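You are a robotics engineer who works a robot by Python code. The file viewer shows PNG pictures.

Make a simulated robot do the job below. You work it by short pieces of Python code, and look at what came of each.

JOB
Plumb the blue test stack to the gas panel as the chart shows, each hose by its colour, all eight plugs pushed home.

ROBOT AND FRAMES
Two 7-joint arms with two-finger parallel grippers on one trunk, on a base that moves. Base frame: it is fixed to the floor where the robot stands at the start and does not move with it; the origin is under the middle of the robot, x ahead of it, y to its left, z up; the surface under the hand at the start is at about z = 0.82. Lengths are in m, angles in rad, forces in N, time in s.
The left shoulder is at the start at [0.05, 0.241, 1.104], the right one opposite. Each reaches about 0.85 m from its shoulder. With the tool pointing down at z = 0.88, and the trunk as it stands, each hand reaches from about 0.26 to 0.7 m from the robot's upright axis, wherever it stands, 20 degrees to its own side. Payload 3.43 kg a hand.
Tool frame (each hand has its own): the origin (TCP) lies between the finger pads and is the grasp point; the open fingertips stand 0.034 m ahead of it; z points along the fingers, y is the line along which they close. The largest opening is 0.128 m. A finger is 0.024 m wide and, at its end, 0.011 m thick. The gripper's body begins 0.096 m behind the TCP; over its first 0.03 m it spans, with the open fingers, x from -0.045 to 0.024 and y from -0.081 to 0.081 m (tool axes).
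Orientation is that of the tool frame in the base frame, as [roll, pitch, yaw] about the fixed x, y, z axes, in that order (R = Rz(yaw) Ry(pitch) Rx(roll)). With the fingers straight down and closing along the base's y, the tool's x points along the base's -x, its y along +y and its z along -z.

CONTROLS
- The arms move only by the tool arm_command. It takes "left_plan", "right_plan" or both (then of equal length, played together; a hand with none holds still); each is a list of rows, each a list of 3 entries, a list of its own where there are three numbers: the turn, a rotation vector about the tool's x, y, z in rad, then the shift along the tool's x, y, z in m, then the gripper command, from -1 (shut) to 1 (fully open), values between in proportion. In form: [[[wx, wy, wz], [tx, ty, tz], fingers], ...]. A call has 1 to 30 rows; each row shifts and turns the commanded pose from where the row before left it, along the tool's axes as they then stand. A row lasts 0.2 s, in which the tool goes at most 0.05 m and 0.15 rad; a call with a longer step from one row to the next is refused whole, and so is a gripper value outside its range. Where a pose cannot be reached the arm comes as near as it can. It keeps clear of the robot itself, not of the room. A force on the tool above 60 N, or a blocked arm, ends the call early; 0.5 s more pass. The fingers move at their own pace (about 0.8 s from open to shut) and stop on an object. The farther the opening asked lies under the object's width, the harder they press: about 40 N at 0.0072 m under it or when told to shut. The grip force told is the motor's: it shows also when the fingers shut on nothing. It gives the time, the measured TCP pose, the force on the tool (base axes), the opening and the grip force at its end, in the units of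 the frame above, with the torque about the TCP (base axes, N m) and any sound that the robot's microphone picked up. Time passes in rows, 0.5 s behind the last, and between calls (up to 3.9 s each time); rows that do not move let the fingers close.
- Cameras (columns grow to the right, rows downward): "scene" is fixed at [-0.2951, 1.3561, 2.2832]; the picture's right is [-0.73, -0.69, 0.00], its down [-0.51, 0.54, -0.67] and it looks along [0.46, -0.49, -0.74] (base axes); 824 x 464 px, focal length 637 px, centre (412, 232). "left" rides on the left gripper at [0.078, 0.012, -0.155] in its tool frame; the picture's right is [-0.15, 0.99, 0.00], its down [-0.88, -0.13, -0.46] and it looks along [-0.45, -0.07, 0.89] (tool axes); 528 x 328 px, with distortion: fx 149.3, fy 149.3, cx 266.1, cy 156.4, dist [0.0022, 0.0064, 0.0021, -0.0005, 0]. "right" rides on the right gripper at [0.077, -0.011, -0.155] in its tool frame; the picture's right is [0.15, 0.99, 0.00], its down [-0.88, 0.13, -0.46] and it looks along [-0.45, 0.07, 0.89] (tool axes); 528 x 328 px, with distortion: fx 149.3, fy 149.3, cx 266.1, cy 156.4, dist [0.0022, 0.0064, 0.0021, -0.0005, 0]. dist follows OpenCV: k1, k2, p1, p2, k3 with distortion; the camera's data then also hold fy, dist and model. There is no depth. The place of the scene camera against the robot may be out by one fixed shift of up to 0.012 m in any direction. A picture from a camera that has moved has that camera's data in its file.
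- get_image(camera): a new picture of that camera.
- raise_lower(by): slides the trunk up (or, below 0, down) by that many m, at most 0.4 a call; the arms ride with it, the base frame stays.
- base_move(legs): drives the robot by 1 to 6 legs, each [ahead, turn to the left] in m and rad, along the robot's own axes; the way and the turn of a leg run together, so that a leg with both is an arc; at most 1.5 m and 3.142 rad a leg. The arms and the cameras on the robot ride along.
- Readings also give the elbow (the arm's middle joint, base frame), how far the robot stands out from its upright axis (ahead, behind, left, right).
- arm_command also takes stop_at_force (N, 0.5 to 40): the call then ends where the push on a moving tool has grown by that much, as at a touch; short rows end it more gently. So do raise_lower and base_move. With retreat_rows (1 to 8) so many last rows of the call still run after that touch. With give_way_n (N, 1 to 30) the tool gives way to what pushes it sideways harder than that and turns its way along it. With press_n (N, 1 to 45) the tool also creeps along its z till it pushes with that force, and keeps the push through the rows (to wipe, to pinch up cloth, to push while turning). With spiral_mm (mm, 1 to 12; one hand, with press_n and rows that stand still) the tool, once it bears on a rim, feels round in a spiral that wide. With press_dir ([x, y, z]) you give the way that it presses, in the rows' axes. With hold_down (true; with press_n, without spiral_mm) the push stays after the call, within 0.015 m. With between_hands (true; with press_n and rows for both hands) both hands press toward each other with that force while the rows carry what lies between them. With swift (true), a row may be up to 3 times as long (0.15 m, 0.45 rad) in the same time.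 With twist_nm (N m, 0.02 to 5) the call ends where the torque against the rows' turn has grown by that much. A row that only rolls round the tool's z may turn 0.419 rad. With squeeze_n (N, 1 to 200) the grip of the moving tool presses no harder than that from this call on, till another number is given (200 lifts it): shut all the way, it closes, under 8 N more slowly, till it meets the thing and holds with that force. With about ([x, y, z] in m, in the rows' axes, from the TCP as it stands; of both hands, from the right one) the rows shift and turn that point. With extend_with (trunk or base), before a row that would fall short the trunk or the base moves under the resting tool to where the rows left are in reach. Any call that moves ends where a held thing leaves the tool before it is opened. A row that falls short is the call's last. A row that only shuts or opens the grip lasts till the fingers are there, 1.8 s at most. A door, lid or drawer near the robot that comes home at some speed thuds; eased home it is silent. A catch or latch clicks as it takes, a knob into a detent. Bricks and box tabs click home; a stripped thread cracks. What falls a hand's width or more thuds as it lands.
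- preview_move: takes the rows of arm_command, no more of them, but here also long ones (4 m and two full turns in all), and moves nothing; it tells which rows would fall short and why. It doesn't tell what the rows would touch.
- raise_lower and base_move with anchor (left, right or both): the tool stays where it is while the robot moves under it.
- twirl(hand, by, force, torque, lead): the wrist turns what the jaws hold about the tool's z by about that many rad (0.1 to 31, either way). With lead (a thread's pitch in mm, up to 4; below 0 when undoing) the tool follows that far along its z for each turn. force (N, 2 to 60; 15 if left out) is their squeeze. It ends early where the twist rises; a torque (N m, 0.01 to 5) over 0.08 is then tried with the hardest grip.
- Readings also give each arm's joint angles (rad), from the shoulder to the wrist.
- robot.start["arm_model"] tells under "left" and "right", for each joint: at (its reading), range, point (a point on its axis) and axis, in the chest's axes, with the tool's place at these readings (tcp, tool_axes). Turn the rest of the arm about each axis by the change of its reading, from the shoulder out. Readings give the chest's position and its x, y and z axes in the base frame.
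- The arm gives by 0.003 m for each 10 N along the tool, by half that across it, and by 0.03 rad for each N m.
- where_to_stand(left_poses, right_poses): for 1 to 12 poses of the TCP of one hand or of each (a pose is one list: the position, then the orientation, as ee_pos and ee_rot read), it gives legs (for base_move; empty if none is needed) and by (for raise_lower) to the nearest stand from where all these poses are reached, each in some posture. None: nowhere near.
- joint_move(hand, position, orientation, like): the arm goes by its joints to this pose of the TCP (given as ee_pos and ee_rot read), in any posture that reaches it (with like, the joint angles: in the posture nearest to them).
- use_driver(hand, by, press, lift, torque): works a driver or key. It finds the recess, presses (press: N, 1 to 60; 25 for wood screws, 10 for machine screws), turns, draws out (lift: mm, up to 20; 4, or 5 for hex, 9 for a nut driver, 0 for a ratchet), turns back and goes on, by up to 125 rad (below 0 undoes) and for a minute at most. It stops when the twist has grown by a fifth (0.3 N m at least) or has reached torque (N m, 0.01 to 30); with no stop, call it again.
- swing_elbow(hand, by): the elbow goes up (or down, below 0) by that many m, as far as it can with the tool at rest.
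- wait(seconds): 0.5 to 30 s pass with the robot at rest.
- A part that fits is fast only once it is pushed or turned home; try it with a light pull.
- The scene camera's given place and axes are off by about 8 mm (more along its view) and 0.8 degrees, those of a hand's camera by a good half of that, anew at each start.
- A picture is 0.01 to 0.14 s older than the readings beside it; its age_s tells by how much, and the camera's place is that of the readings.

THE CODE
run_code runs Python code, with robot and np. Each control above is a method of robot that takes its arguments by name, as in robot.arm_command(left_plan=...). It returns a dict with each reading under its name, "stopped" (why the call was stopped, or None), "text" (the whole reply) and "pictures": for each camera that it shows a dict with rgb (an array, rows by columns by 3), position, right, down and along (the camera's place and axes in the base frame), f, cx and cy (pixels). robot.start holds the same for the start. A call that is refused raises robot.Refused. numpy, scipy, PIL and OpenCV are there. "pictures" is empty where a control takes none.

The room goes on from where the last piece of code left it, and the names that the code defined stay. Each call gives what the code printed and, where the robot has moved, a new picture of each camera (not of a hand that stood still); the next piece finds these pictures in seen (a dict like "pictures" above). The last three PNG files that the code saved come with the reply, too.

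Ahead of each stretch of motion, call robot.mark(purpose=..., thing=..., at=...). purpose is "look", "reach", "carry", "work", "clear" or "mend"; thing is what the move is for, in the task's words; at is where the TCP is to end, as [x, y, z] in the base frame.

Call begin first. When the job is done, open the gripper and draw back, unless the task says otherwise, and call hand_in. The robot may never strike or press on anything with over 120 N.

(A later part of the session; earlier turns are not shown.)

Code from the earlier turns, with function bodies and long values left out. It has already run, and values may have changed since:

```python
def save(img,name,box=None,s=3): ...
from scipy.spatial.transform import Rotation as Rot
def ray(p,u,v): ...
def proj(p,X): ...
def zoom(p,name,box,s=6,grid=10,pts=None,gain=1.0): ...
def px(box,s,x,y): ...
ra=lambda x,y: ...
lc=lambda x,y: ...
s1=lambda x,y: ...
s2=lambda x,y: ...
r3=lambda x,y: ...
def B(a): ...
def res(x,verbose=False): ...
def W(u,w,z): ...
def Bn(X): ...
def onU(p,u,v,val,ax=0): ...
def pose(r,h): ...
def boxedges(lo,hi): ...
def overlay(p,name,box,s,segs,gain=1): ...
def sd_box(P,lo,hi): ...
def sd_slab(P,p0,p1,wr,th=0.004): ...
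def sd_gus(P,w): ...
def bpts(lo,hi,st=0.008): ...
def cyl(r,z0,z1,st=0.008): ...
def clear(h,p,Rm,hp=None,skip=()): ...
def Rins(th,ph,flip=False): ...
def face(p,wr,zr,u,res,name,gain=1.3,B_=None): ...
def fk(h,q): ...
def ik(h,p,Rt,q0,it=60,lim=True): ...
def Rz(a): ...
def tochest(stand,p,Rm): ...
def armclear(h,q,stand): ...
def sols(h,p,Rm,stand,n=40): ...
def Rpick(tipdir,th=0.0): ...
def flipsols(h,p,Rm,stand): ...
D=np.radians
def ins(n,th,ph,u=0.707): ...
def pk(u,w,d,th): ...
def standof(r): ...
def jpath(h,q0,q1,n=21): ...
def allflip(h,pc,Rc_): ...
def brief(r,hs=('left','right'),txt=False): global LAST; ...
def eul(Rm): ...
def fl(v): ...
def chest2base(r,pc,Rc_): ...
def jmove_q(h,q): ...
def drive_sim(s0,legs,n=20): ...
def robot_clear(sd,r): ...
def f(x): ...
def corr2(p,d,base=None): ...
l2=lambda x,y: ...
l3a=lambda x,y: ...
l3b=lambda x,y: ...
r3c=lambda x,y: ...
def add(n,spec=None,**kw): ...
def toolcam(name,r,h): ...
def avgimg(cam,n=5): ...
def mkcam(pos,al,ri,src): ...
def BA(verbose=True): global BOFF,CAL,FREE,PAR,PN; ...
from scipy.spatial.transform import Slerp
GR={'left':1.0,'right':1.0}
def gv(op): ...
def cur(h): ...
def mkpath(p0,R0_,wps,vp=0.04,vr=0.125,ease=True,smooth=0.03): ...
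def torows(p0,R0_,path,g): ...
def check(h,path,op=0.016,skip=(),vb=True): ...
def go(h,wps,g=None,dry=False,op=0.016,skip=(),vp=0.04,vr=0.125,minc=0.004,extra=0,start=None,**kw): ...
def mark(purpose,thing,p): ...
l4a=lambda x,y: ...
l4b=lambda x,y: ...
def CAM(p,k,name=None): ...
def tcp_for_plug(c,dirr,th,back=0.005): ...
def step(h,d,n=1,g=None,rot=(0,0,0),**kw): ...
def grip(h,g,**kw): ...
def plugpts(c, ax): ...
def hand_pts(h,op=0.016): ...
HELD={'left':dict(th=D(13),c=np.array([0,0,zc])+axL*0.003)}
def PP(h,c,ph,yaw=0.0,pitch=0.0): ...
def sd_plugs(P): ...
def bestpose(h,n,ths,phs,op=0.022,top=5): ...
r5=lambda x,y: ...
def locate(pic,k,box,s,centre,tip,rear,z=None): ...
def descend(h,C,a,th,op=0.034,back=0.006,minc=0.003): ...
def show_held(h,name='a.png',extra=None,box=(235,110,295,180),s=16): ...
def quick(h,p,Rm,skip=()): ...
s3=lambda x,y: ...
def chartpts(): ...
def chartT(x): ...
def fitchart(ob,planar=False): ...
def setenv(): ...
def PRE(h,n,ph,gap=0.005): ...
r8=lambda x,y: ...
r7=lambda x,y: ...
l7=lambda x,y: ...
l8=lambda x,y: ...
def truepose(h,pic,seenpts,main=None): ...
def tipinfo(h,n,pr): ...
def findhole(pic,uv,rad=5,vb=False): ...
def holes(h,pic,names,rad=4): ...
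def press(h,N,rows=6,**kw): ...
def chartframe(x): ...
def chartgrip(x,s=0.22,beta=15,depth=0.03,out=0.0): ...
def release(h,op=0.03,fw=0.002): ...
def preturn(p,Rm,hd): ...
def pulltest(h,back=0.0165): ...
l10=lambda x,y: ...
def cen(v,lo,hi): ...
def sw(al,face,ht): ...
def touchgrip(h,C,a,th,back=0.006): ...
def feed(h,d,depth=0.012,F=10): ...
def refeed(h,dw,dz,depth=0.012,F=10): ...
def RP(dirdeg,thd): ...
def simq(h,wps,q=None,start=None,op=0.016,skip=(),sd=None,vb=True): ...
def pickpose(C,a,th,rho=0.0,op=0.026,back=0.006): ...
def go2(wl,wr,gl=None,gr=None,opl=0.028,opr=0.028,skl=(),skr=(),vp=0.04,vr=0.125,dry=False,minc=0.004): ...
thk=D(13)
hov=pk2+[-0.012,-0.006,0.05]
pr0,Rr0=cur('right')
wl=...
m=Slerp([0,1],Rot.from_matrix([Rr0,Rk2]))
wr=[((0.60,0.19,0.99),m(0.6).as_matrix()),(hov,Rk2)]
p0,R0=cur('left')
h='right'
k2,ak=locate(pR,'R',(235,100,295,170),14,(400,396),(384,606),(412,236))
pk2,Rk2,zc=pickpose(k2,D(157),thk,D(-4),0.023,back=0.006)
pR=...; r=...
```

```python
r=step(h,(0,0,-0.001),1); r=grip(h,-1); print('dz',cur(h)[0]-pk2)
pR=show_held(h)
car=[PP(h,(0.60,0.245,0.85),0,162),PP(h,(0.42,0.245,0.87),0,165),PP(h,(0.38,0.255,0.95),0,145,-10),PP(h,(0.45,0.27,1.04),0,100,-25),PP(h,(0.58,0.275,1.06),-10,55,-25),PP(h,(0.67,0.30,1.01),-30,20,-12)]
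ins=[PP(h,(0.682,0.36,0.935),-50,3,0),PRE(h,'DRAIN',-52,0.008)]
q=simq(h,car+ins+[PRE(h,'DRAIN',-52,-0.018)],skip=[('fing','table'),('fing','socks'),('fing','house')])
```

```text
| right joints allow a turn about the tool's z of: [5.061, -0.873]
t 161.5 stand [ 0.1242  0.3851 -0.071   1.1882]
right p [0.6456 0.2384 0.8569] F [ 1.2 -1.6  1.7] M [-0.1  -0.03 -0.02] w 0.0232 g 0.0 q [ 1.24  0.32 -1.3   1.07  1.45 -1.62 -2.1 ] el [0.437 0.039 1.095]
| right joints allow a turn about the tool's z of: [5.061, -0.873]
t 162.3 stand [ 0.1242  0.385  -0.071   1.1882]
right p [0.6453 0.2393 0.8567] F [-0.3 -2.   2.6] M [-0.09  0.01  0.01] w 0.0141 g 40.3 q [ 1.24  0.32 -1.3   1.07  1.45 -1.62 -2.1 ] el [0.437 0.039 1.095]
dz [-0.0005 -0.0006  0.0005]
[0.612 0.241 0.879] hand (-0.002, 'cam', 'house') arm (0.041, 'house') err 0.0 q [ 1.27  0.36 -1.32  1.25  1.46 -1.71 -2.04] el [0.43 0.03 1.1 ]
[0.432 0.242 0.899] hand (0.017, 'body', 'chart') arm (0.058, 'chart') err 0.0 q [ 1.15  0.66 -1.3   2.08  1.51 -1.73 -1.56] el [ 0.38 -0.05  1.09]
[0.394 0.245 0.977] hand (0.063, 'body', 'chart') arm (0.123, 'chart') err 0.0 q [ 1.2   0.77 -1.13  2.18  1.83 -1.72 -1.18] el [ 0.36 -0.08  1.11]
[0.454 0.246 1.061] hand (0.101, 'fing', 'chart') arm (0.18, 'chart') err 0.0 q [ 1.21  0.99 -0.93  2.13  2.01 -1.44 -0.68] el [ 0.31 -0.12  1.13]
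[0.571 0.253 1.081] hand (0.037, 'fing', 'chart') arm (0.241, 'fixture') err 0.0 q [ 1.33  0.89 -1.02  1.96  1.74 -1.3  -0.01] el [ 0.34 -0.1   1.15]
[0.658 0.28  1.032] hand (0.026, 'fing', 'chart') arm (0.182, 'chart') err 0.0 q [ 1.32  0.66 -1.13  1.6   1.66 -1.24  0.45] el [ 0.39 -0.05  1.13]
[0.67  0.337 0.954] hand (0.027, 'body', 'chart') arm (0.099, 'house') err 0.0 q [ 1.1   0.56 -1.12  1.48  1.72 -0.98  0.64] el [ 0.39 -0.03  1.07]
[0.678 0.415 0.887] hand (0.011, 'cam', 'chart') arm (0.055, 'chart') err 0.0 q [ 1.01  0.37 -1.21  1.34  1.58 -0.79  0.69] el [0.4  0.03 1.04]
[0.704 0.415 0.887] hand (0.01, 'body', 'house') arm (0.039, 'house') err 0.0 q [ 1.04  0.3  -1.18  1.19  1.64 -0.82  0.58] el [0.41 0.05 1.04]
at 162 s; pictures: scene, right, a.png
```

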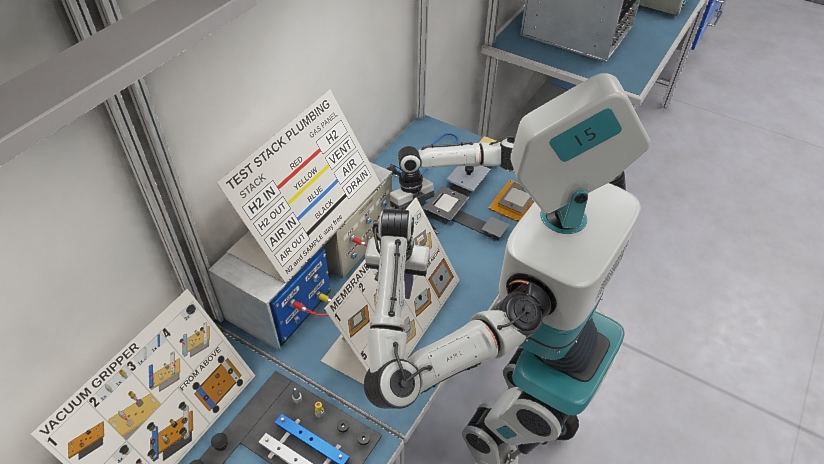

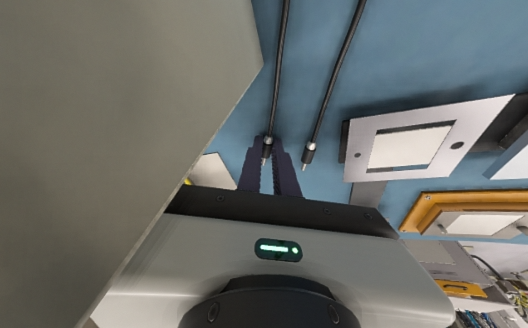

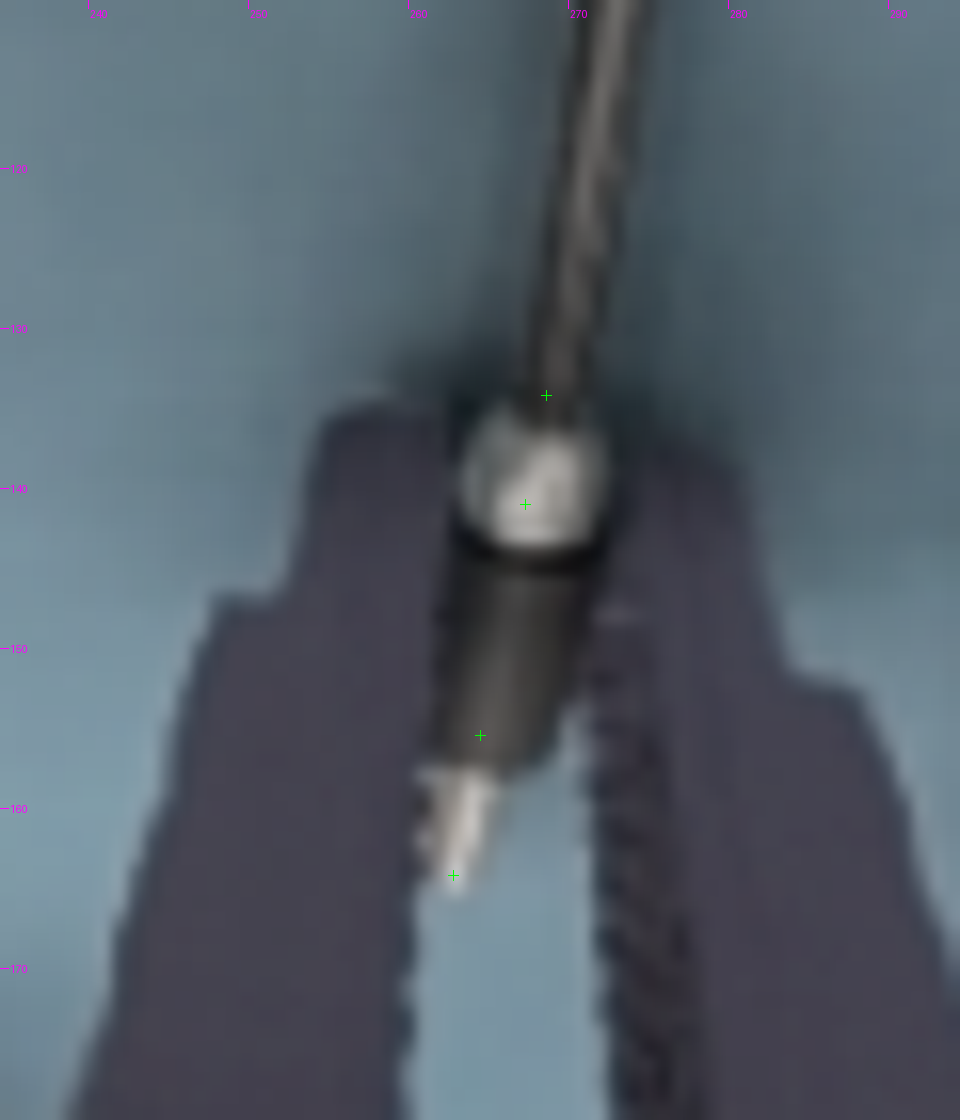

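```python
p0,R0=cur(h)
car=[(p0+[-0.012,0,0.012],R0),(p0+[-0.07,0,0.022],R0),PP(h,(0.47,0.243,0.855),4,163),PP(h,(0.405,0.25,0.875),2,163)]
mark('carry','black hose plug to panel DRAIN',PRE(h,'DRAIN',-52,0.008)[0])
r=go(h,car,skip=[('fing','table')],vp=0.028)
pR=avgimg('right',4); save(pR['rgb'],'r.png',None,3); pS=avgimg('scene',4); zoom(pS,'a.png',(370,130,520,330),5,gain=1.2)
```

```text
n 10 hand (0.0088, 'cam', 'house', 0) arm (0.039, 'house', 0) ikerr 0.0 q [ 1.13  0.7  -1.29  2.16  1.52 -1.7  -1.5 ] el [ 0.37 -0.06  1.09]
| right joints allow a turn about the tool's z of: [4.538, -1.396]
t 164.8 stand [ 0.1253  0.3853 -0.071   1.1887]
right p [0.4167 0.2456 0.9033] F [ 0.3  0.4 -0.7] M [-0.   -0.02  0.01] w 0.0141 g 39.8 q [ 1.12  0.7  -1.28  2.16  1.51 -1.7  -1.51] el [ 0.371 -0.059  1.087]
err [-0.3  0.4 -1.1] mm [ 0.39 -0.22  0.4 ] deg
at 165 s; pictures: scene, right, r.png, a.png
```

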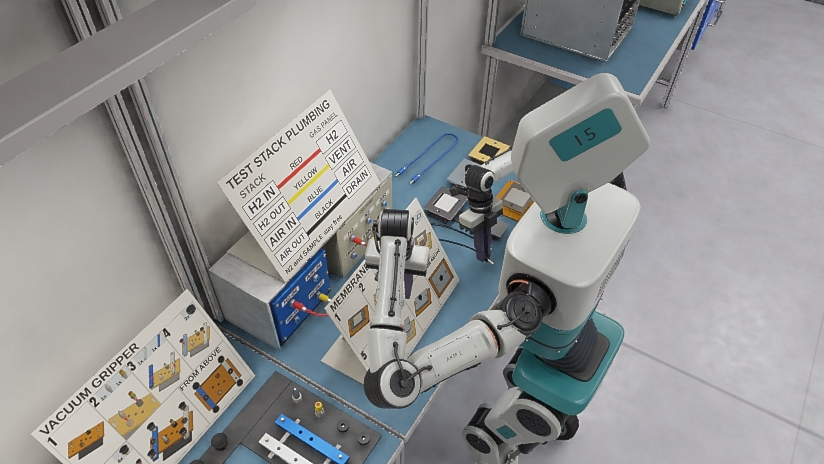

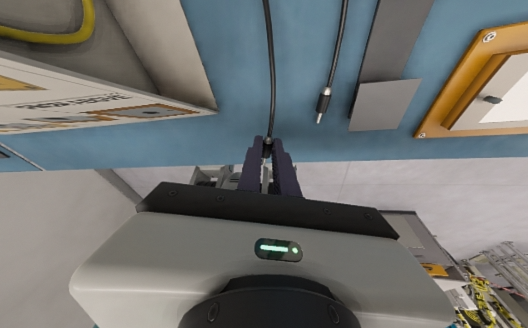

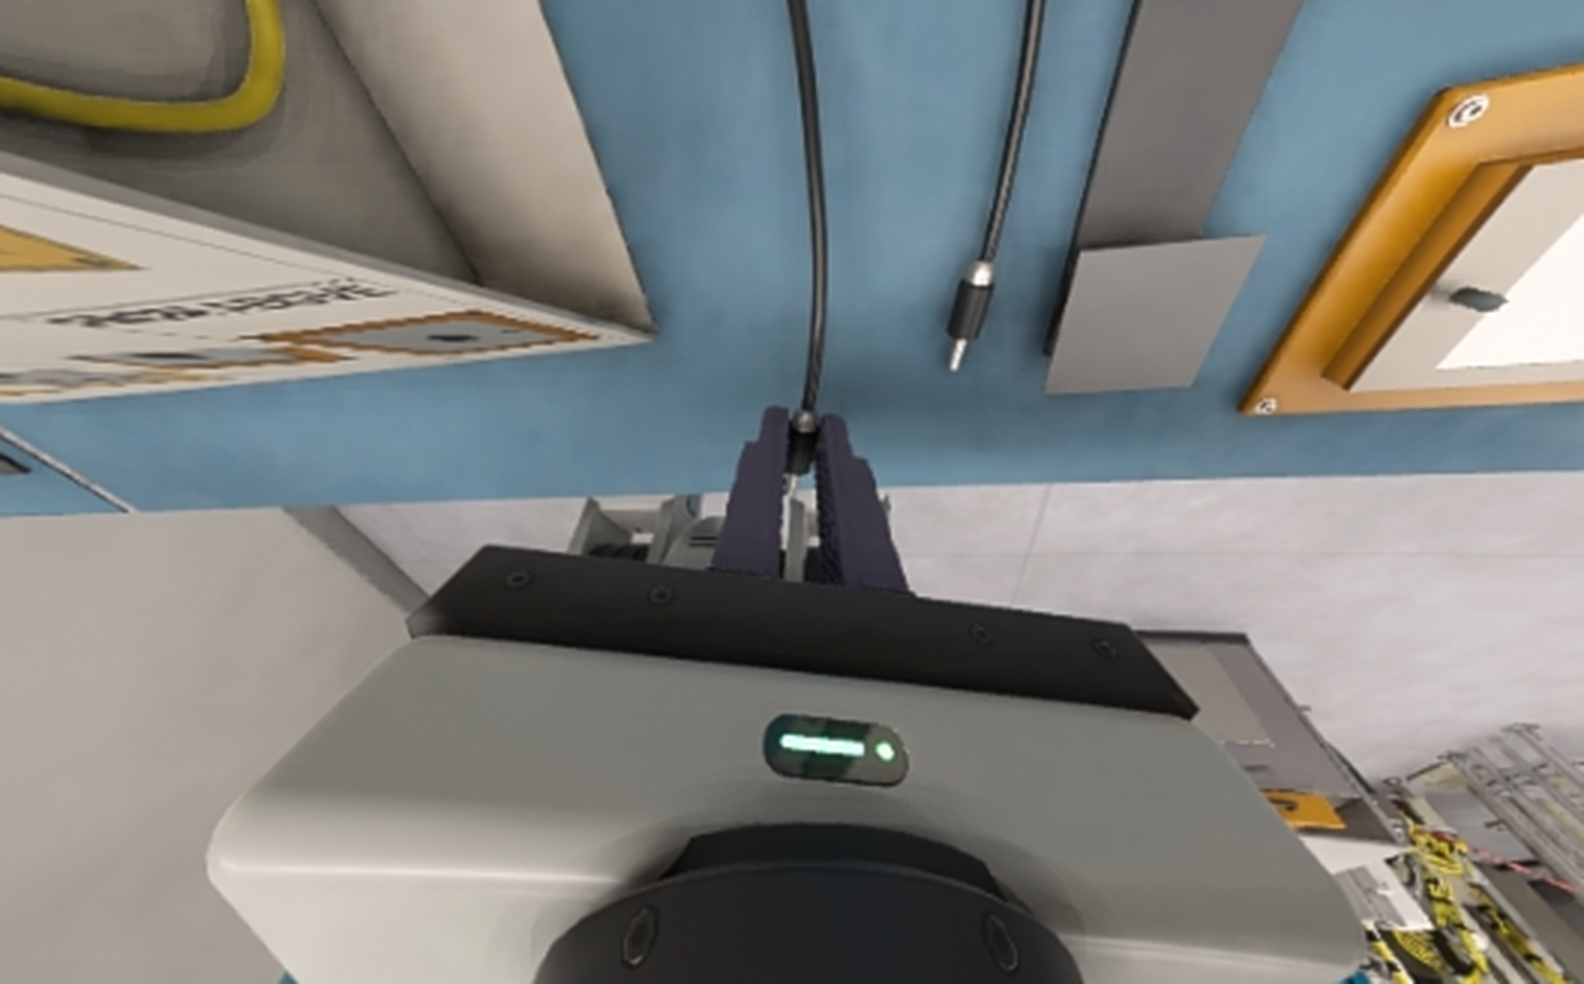

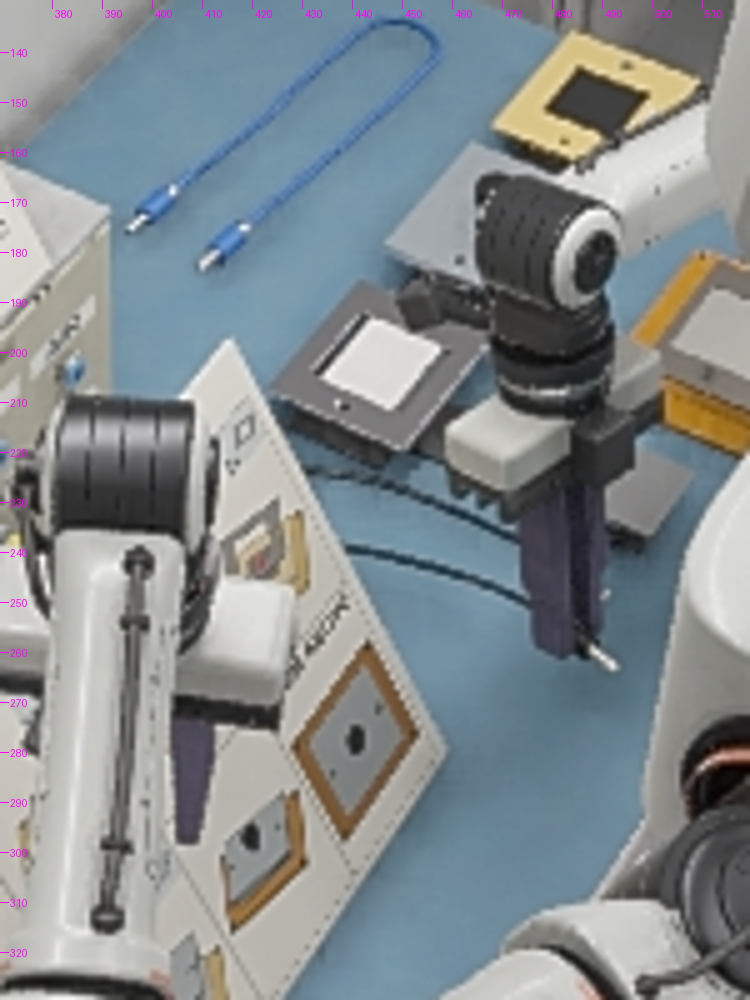

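```python
print(locate(pR,'R',(0,0),3,(969,309),(955,367),(984,263)))
car=[PP(h,(0.365,0.30,0.905),0,150,-3),PP(h,(0.39,0.305,0.97),0,132,-15),PP(h,(0.47,0.28,1.05),0,98,-35),PP(h,(0.58,0.272,1.09),-5,58,-42),PP(h,(0.665,0.30,1.05),-20,25,-30)]
ins=[PP(h,(0.682,0.345,0.965),-42,8,-10),PP(h,(0.686,0.385,0.915),-52,0,0),PRE(h,'DRAIN',-52,0.008)]
q=simq(h,car+ins,skip=[('fing','table'),('fing','socks')])
go(h,car,dry=True,vp=0.03,vr=0.12)
```

```text
centre [0.4457 0.1679 0.8269] dir 170.56231753774418 tip-centre 0.029868663709955643 centre-rear 0.020459990675302294
(array([0.4457, 0.1679, 0.8269]), np.float64(2.9768740208657034))
[0.377 0.293 0.934] hand (0.074, 'fing', 'chart') arm (0.135, 'chart') err 0.0 q [ 1.15  0.57 -1.25  2.24  1.59 -1.71 -1.06] el [ 0.4  -0.03  1.08]
[0.403 0.29  0.995] hand (0.086, 'body', 'chart') arm (0.146, 'chart') err 0.0 q [ 1.17  0.68 -1.07  2.15  1.84 -1.66 -0.92] el [ 0.38 -0.06  1.1 ]
[0.474 0.253 1.067] hand (0.085, 'fing', 'chart') arm (0.174, 'chart') err 0.0 q [ 1.05  0.99 -0.81  2.06  2.06 -1.37 -0.77] el [ 0.31 -0.12  1.11]
[0.567 0.246 1.103] hand (0.049, 'fing', 'chart') arm (0.223, 'fixture') err 0.0 q [ 1.09  1.06 -0.82  2.12  1.75 -1.02 -0.16] el [ 0.29 -0.13  1.12]
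[0.647 0.28  1.068] hand (0.023, 'fing', 'chart') arm (0.193, 'chart') err 0.0 q [ 1.23  0.77 -1.01  1.91  1.38 -1.13  0.49] el [ 0.37 -0.08  1.12]
[0.669 0.323 0.984] hand (0.018, 'body', 'chart') arm (0.13, 'chart') err 0.0 q [ 1.1   0.59 -1.04  1.6   1.54 -1.07  0.62] el [ 0.39 -0.03  1.08]
[0.673 0.362 0.933] hand (0.017, 'body', 'chart') arm (0.085, 'house') err 0.0 q [ 0.98  0.49 -1.04  1.48  1.58 -0.94  0.7 ] el [ 0.39 -0.01  1.04]
[0.678 0.415 0.887] hand (0.011, 'cam', 'chart') arm (0.055, 'chart') err 0.0 q [ 0.95  0.34 -1.1   1.35  1.5  -0.85  0.69] el [0.4  0.04 1.02]
n 22 hand (0.0225, 'fing', 'chart', 18) arm (0.131, 'chart', 0) ikerr 0.0 q [ 1.23  0.77 -1.02  1.91  1.38 -1.12  0.49] el [ 0.37 -0.08  1.12]
NOT RUN: every row is in reach
at 165 s; pictures: scene
```

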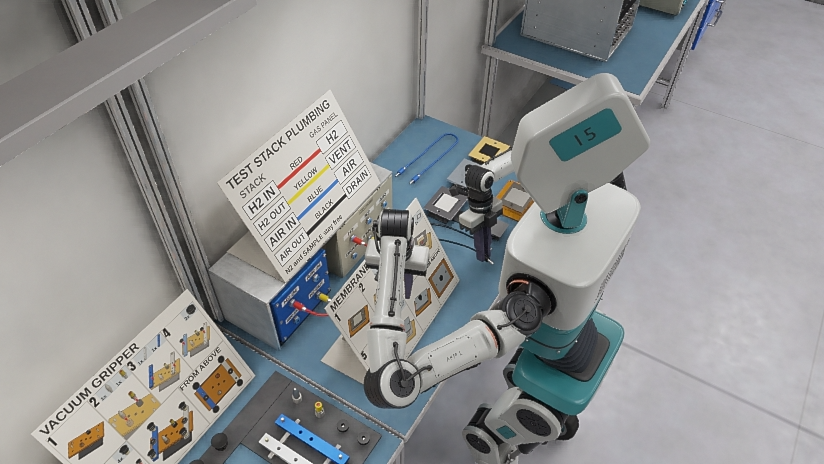

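```python
r=go(h,[PP(h,(0.355,0.315,0.895),0,150,-3),PP(h,(0.365,0.335,0.96),0,132,-12)],vp=0.028,vr=0.11)
pR=avgimg('right',4); save(pR['rgb'],'r.png',None,3); pS=avgimg('scene',4); zoom(pS,'a.png',(370,130,520,330),5,gain=1.2)
```

```text
n 8 hand (0.0509, 'fing', 'table', 0) arm (0.129, 'chart', 0) ikerr 0.0002 q [ 1.16  0.57 -1.11  2.23  1.75 -1.65 -0.75] el [ 0.4  -0.03  1.09]
| right joints allow a turn about the tool's z of: [3.84, -2.269]
t 166.9 stand [ 0.1252  0.3855 -0.071   1.1886]
right p [0.3776 0.3205 0.9854] F [ 0.5  1.1 -0.9] M [-0.01  0.01  0.02] w 0.0141 g 39.9 q [ 1.16  0.57 -1.11  2.22  1.74 -1.65 -0.75] el [ 0.397 -0.025  1.089]
err [ 0.2 -0.6 -0.7] mm [ 0.09  0.13 -0.11] deg
at 167 s; pictures: scene, right, r.png, a.png
```

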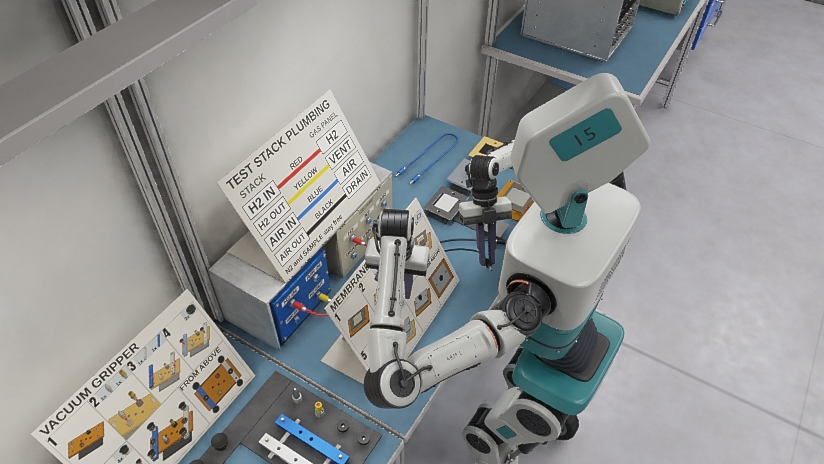

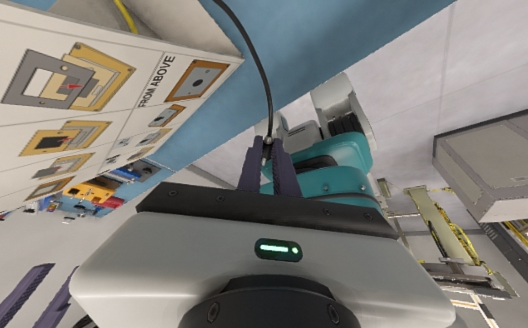

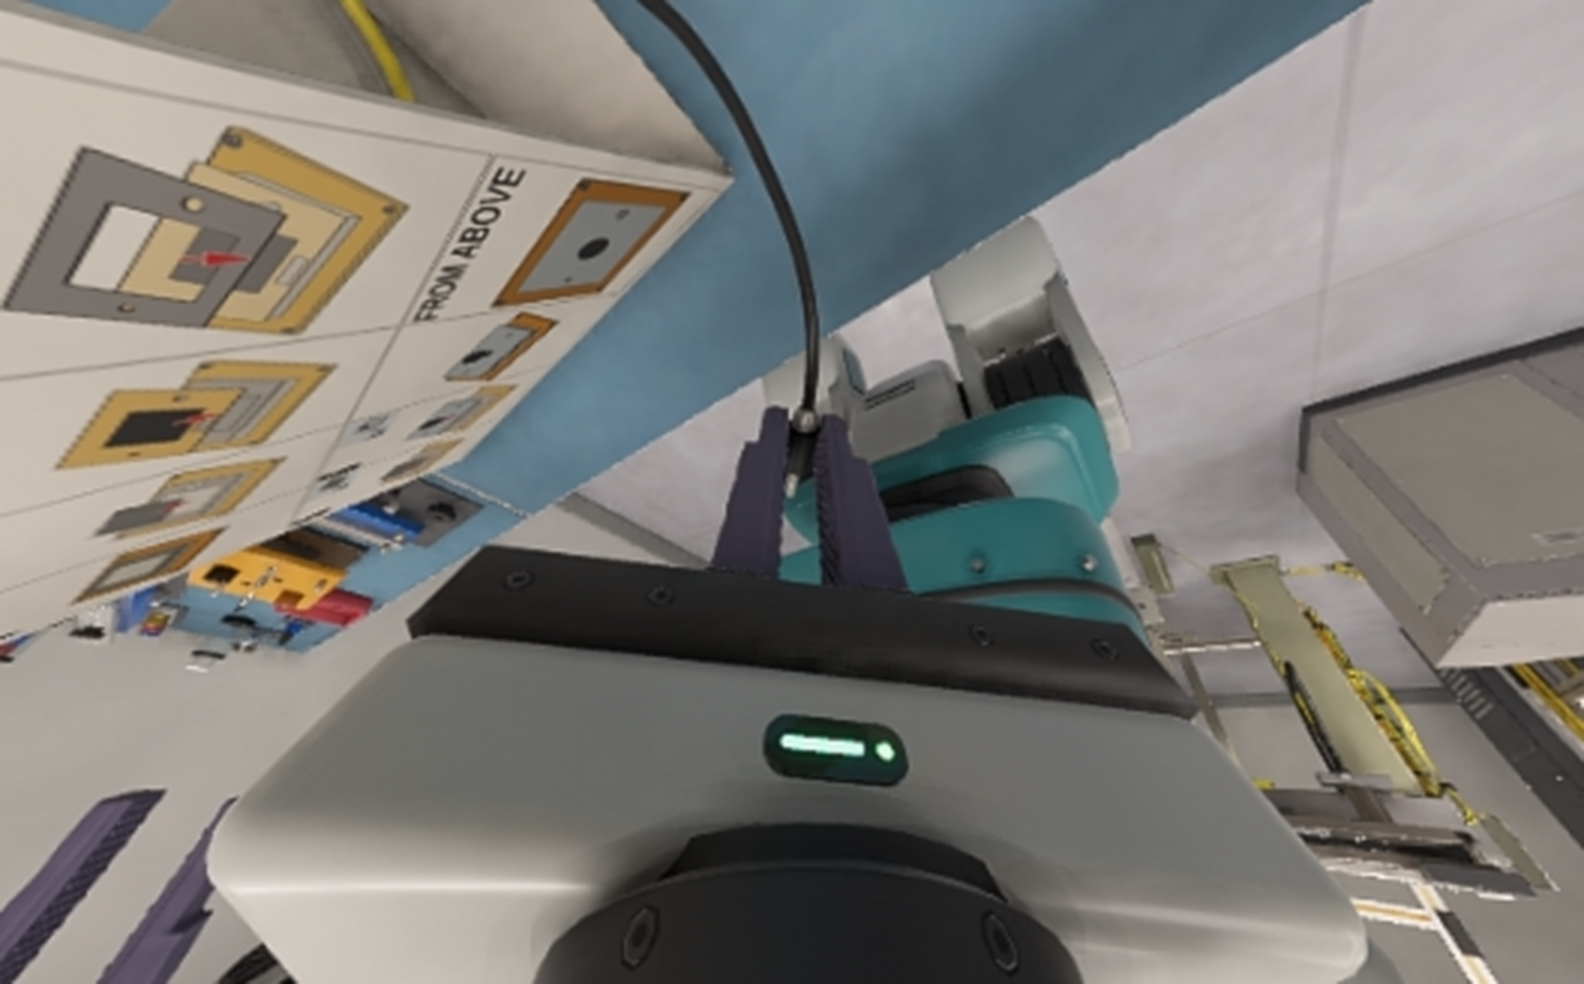

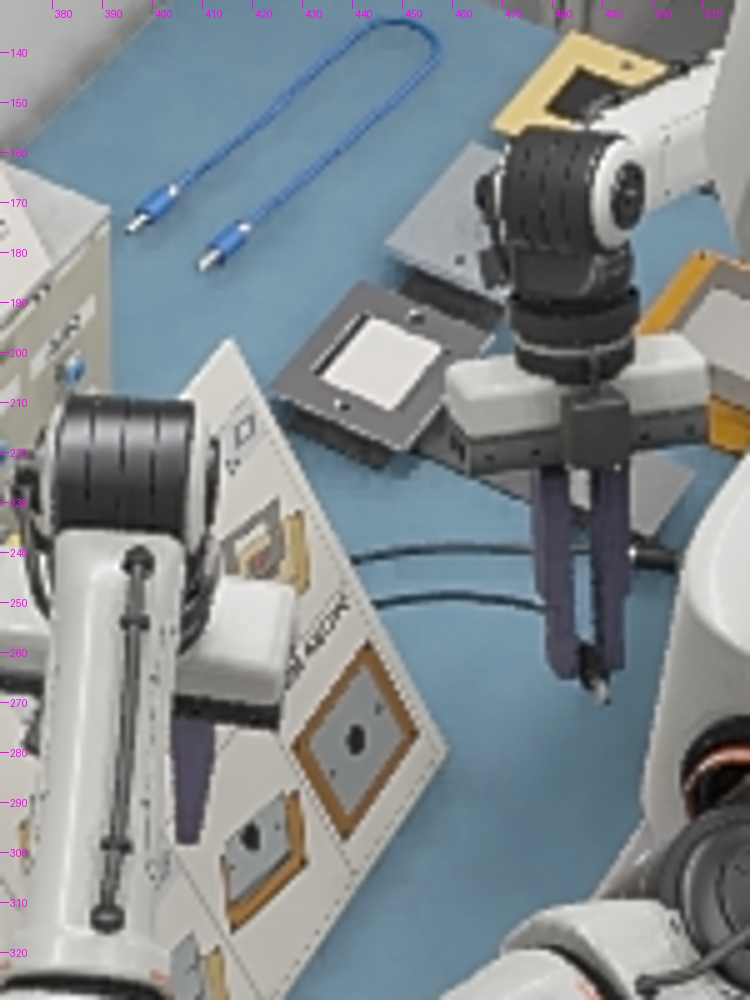

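```python
pS=avgimg('scene',8); zoom(pS,'a.png',(430,205,520,275),12,gain=1.3)
cS=CAM(pS,'S'); cR=CAM(pR,'R'); pL=avgimg('left',4); cL=CAM(pL,'L')
for sxy in [(655,555),(460,549),(355,562),(375,605),(460,597),(540,608)]:
    o,d=ray(cS,*px((370,130,520,330),5,*sxy)); P=[o+d*(z-o[2])/d[2] for z in (0.825,0.86,0.90,0.94)]
    print([ (tuple(np.round(Bn(p),3).tolist()),tuple(np.round(proj(cR,p)[0]*3).tolist())) for p in P])
save(pL['rgb'],'l.png',None,3)
```

```text
[((0.407, 0.126, 0.825), (1217.0, -153.0)), ((0.397, 0.157, 0.86), (1150.0, -12.0)), ((0.386, 0.191, 0.9), (1081.0, 136.0)), ((0.375, 0.226, 0.94), (1016.0, 276.0))]
[((0.511, 0.184, 0.825), (915.0, -452.0)), ((0.499, 0.213, 0.86), (849.0, -243.0)), ((0.485, 0.246, 0.9), (781.0, -44.0)), ((0.471, 0.279, 0.94), (717.0, 135.0))]
[((0.561, 0.227, 0.825), (659.0, -574.0)), ((0.548, 0.255, 0.86), (611.0, -331.0)), ((0.532, 0.286, 0.9), (557.0, -109.0)), ((0.517, 0.318, 0.94), (502.0, 85.0))]
[((0.534, 0.251, 0.825), (691.0, -243.0)), ((0.521, 0.278, 0.86), (648.0, -94.0)), ((0.507, 0.309, 0.9), (600.0, 62.0)), ((0.492, 0.341, 0.94), (551.0, 212.0))]
[((0.493, 0.218, 0.825), (845.0, -178.0)), ((0.481, 0.247, 0.86), (797.0, -42.0)), ((0.468, 0.279, 0.9), (744.0, 104.0)), ((0.454, 0.311, 0.94), (692.0, 246.0))]
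[((0.448, 0.201, 0.825), (949.0, -65.0)), ((0.437, 0.23, 0.86), (903.0, 51.0)), ((0.425, 0.262, 0.9), (852.0, 179.0)), ((0.413, 0.295, 0.94), (801.0, 305.0))]
at 167 s; pictures: a.png, l.png
```

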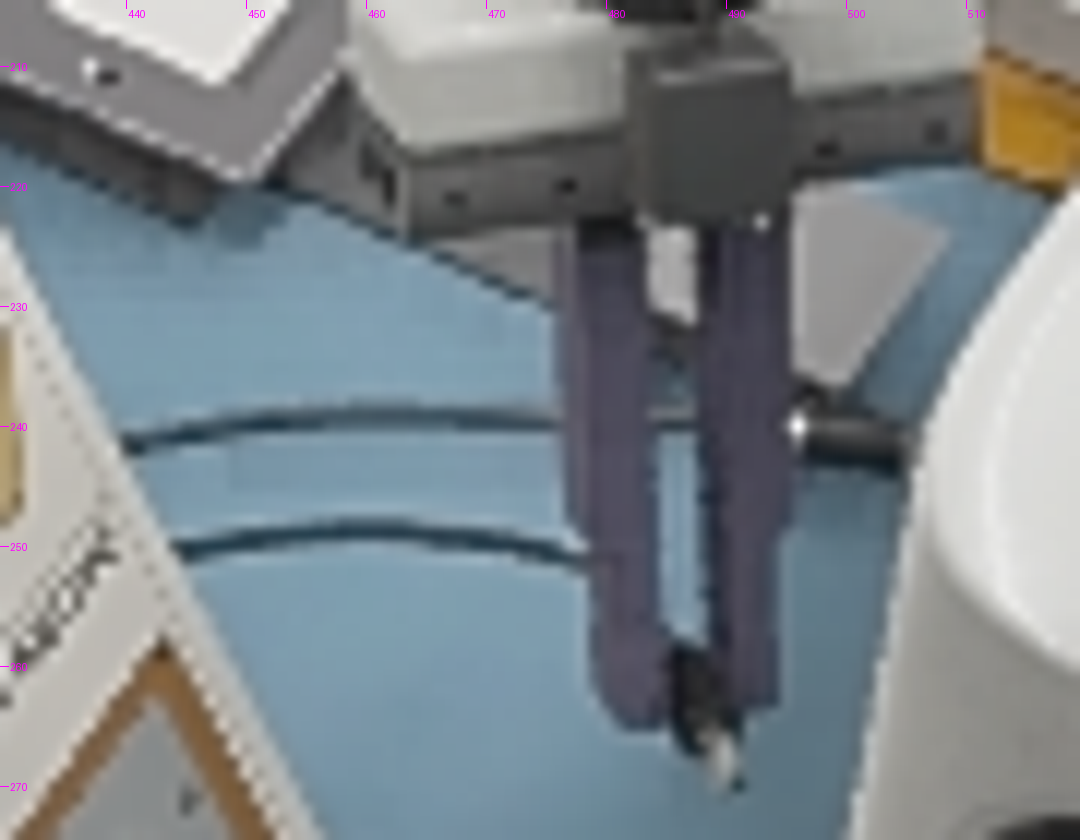

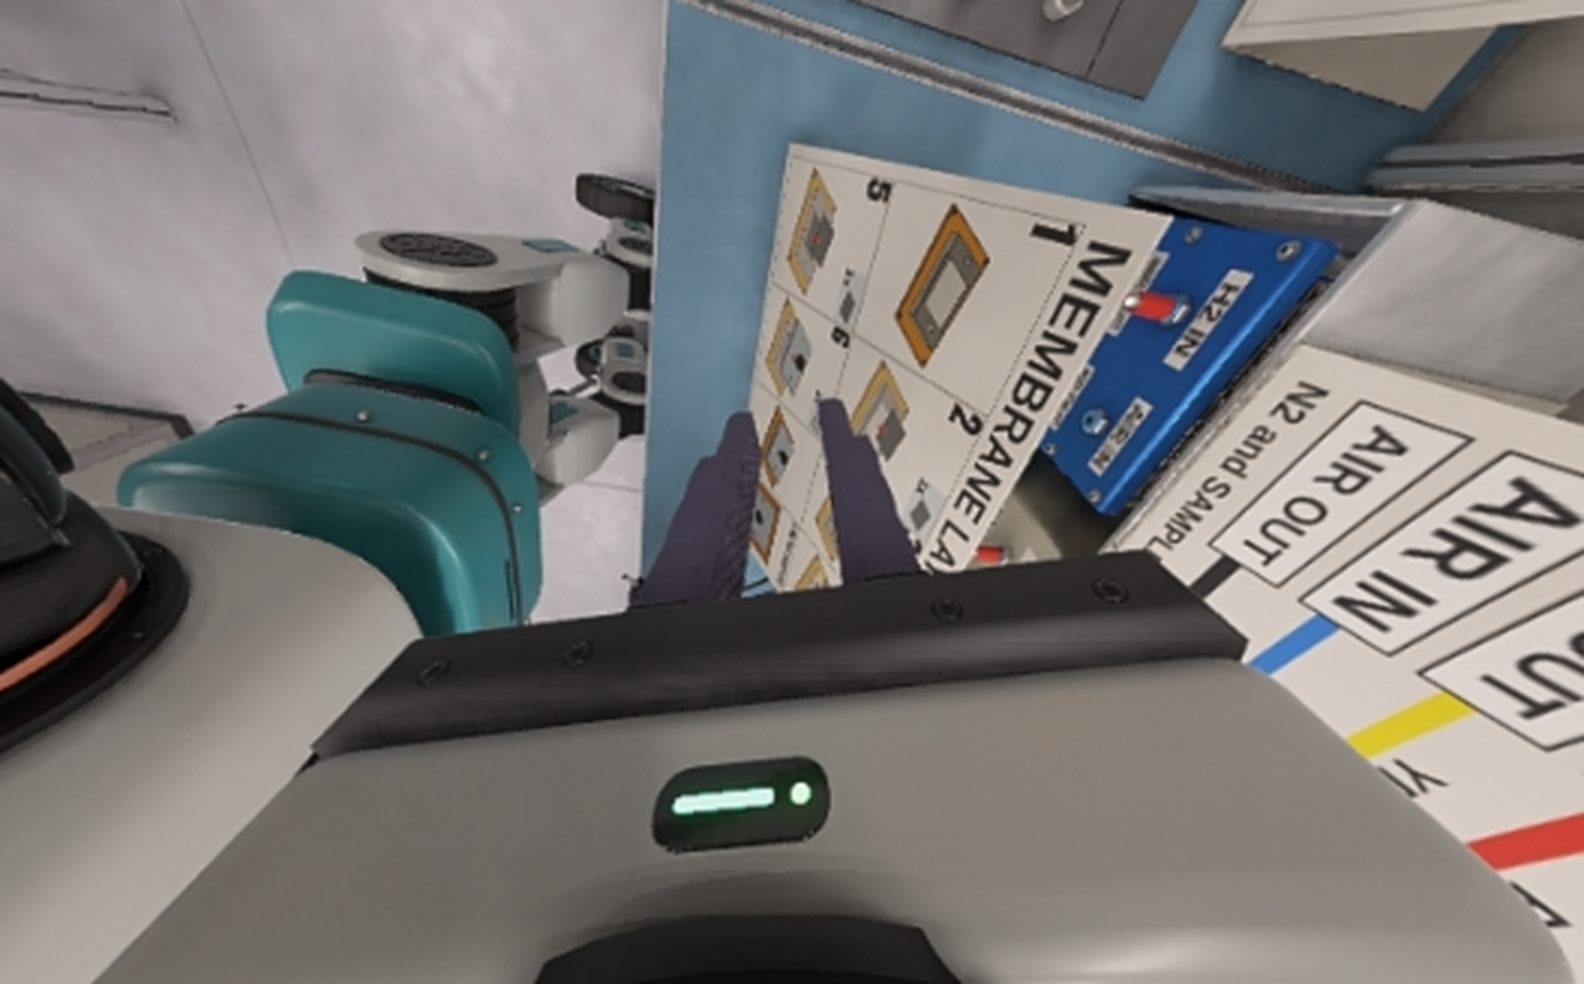

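```python
car=[PP(h,(0.43,0.315,1.07),0,108,-33),PP(h,(0.55,0.295,1.17),-3,68,-47)]
r=go(h,car,vp=0.03,vr=0.11)
pR=avgimg('right',4); save(pR['rgb'],'r.png',None,3); pS=avgimg('scene',6); zoom(pS,'a.png',(370,130,520,330),5,gain=1.2)
```

```text
n 13 hand (0.0818, 'fing', 'chart', 10) arm (0.166, 'chart', 0) ikerr 0.0 q [ 1.17  0.97 -0.68  2.08  1.92 -1.14 -0.22] el [ 0.32 -0.12  1.13]
| right joints allow a turn about the tool's z of: [3.316, -2.793]
t 170.0 stand [ 0.124   0.3834 -0.071   1.1851]
right p [0.5407 0.2676 1.1816] F [ 0.2  0.1 -0.3] M [-0.01 -0.04  0.05] w 0.0141 g 40.4 q [ 1.21  0.97 -0.71  2.08  1.92 -1.14 -0.2 ] el [ 0.32  -0.123  1.135]
err [0.5 1.1 0.9] mm [-0.18  0.27 -0.31] deg
at 170 s; pictures: scene, right, r.png, a.png
```

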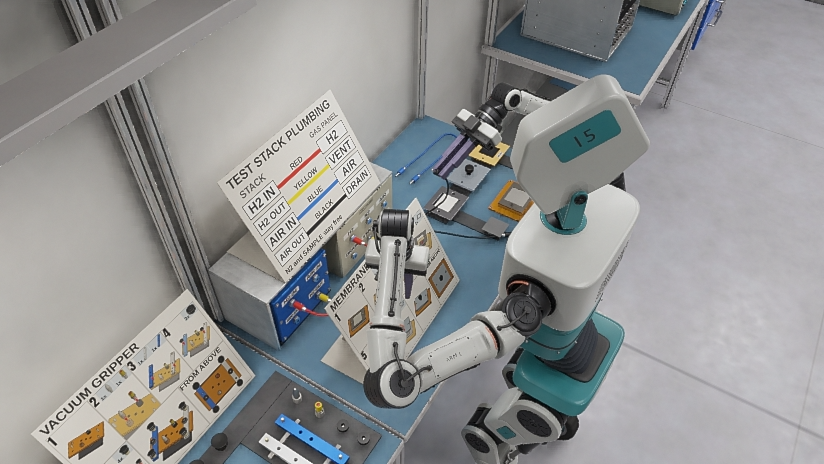

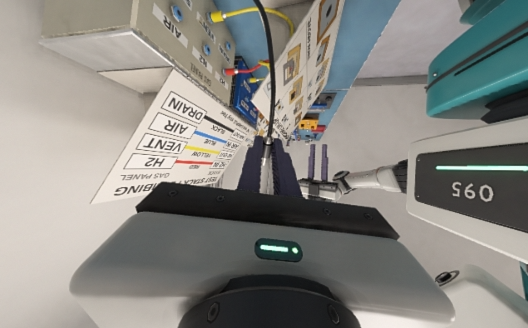

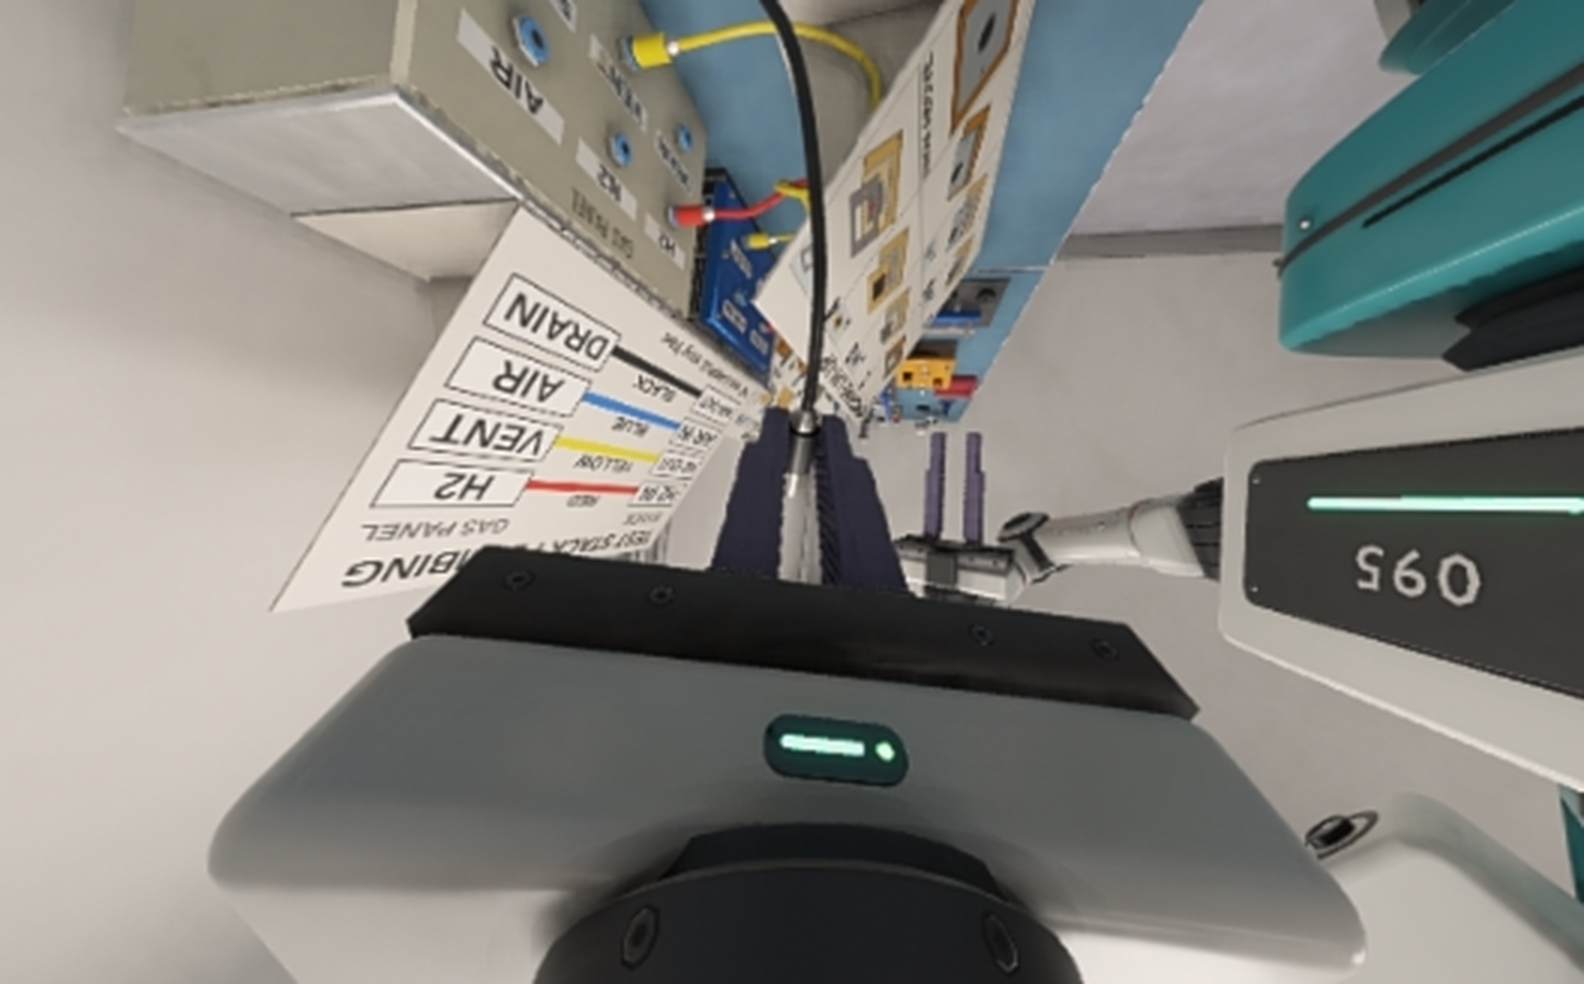

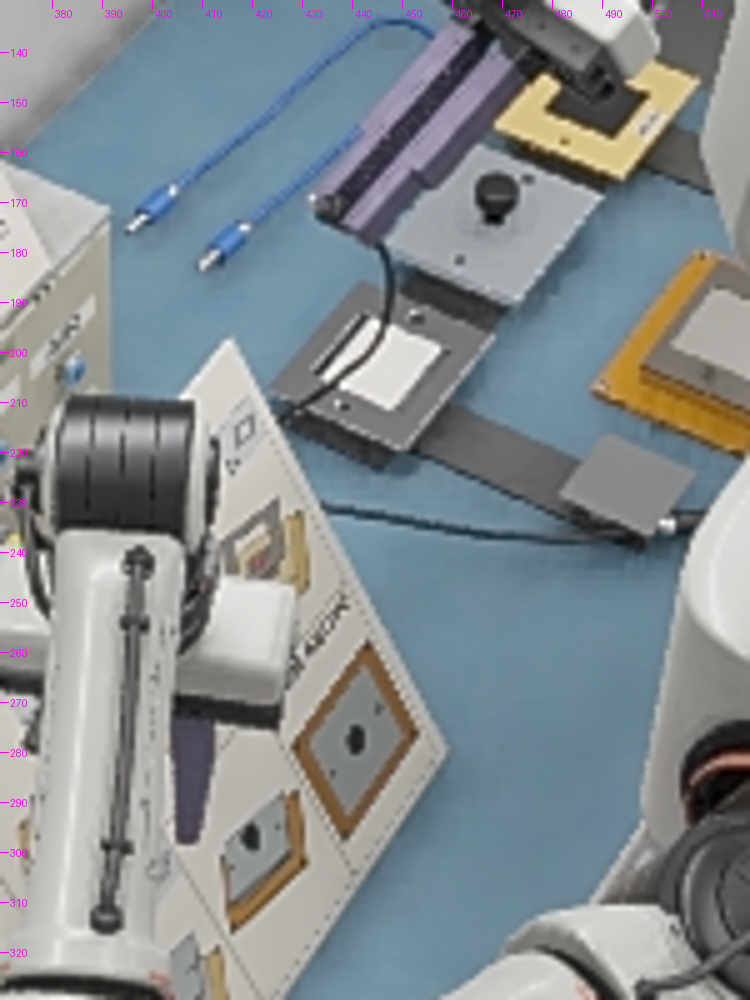

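```python
pS=avgimg('scene',10); zoom(pS,'a.png',(470,210,525,255),20,gain=1.4)
cS=CAM(pS,'S'); cR=CAM(pR,'R')
for sxy in [(388,300),(375,345),(330,383),(283,420),(322,505),(440,527),(560,538),(667,524)]:
    o,d=ray(cS,*px((370,130,520,330),5,*sxy)); zs=(1.12,1.08,1.04,1.0,0.96) if sxy[1]<450 else (0.825,0.85,0.88,0.92)
    P=[o+d*(z-o[2])/d[2] for z in zs]
    print(sxy,[ (tuple(np.round(Bn(p),3).tolist()),tuple(np.round(proj(cR,p)[0]*3).astype(int).tolist())) for p in P])
# plate corners from two views
for rq,sq in (((1047,393),None),((1081,251),None)):
    pass
print([np.round(onU(cS,*px((370,130,520,330),5,*q),z,2),3) for q in ((648,535),(560,498),(696,473)) for z in (0.835,0.85)])
```

```text
(388, 300) [((0.521, 0.292, 1.12), (871, 338)), ((0.539, 0.255, 1.08), (823, 202)), ((0.557, 0.217, 1.04), (755, 7)), ((0.575, 0.179, 1.0), (645, -320)), ((0.593, 0.141, 0.96), (339, -1312))]
(375, 345) [((0.511, 0.325, 1.12), (898, 361)), ((0.528, 0.289, 1.08), (862, 249)), ((0.546, 0.252, 1.04), (814, 100)), ((0.564, 0.215, 1.0), (747, -114)), ((0.581, 0.179, 0.96), (634, -499))]
(330, 383) [((0.517, 0.362, 1.12), (890, 379)), ((0.535, 0.326, 1.08), (858, 288)), ((0.553, 0.291, 1.04), (819, 173)), ((0.571, 0.255, 1.0), (768, 23)), ((0.589, 0.22, 0.96), (696, -191))]
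(283, 420) [((0.525, 0.397, 1.12), (882, 393)), ((0.543, 0.363, 1.08), (854, 315)), ((0.561, 0.329, 1.04), (820, 222)), ((0.579, 0.294, 1.0), (778, 107)), ((0.597, 0.26, 0.96), (724, -42))]
(322, 505) [((0.601, 0.196, 0.825), (641, -936)), ((0.591, 0.216, 0.85), (712, -581)), ((0.579, 0.241, 0.88), (766, -327)), ((0.562, 0.274, 0.92), (817, -110))]
(440, 527) [((0.53, 0.174, 0.825), (969, -2385)), ((0.521, 0.195, 0.85), (965, -1198)), ((0.51, 0.22, 0.88), (969, -611)), ((0.496, 0.253, 0.92), (983, -245))]
(560, 538) [((0.463, 0.144, 0.825), (7145, -28574)), ((0.455, 0.165, 0.85), (2728, -6702)), ((0.445, 0.191, 0.88), (1622, -1939)), ((0.433, 0.225, 0.92), (1304, -611))]
(667, 524) [((0.411, 0.099, 0.825), (184698782339, -571189211613)), ((0.404, 0.121, 0.85), (1718441, -4512581)), ((0.396, 0.148, 0.88), (38513, -80966)), ((0.385, 0.183, 0.92), (3763, -4417))]
[array([0.415, 0.122, 0.835]), array([0.41 , 0.136, 0.85 ]), array([0.474, 0.123, 0.835]), array([0.469, 0.136, 0.85 ]), array([0.411, 0.06 , 0.835]), array([0.407, 0.074, 0.85 ])]
at 170 s; pictures: a.png
```

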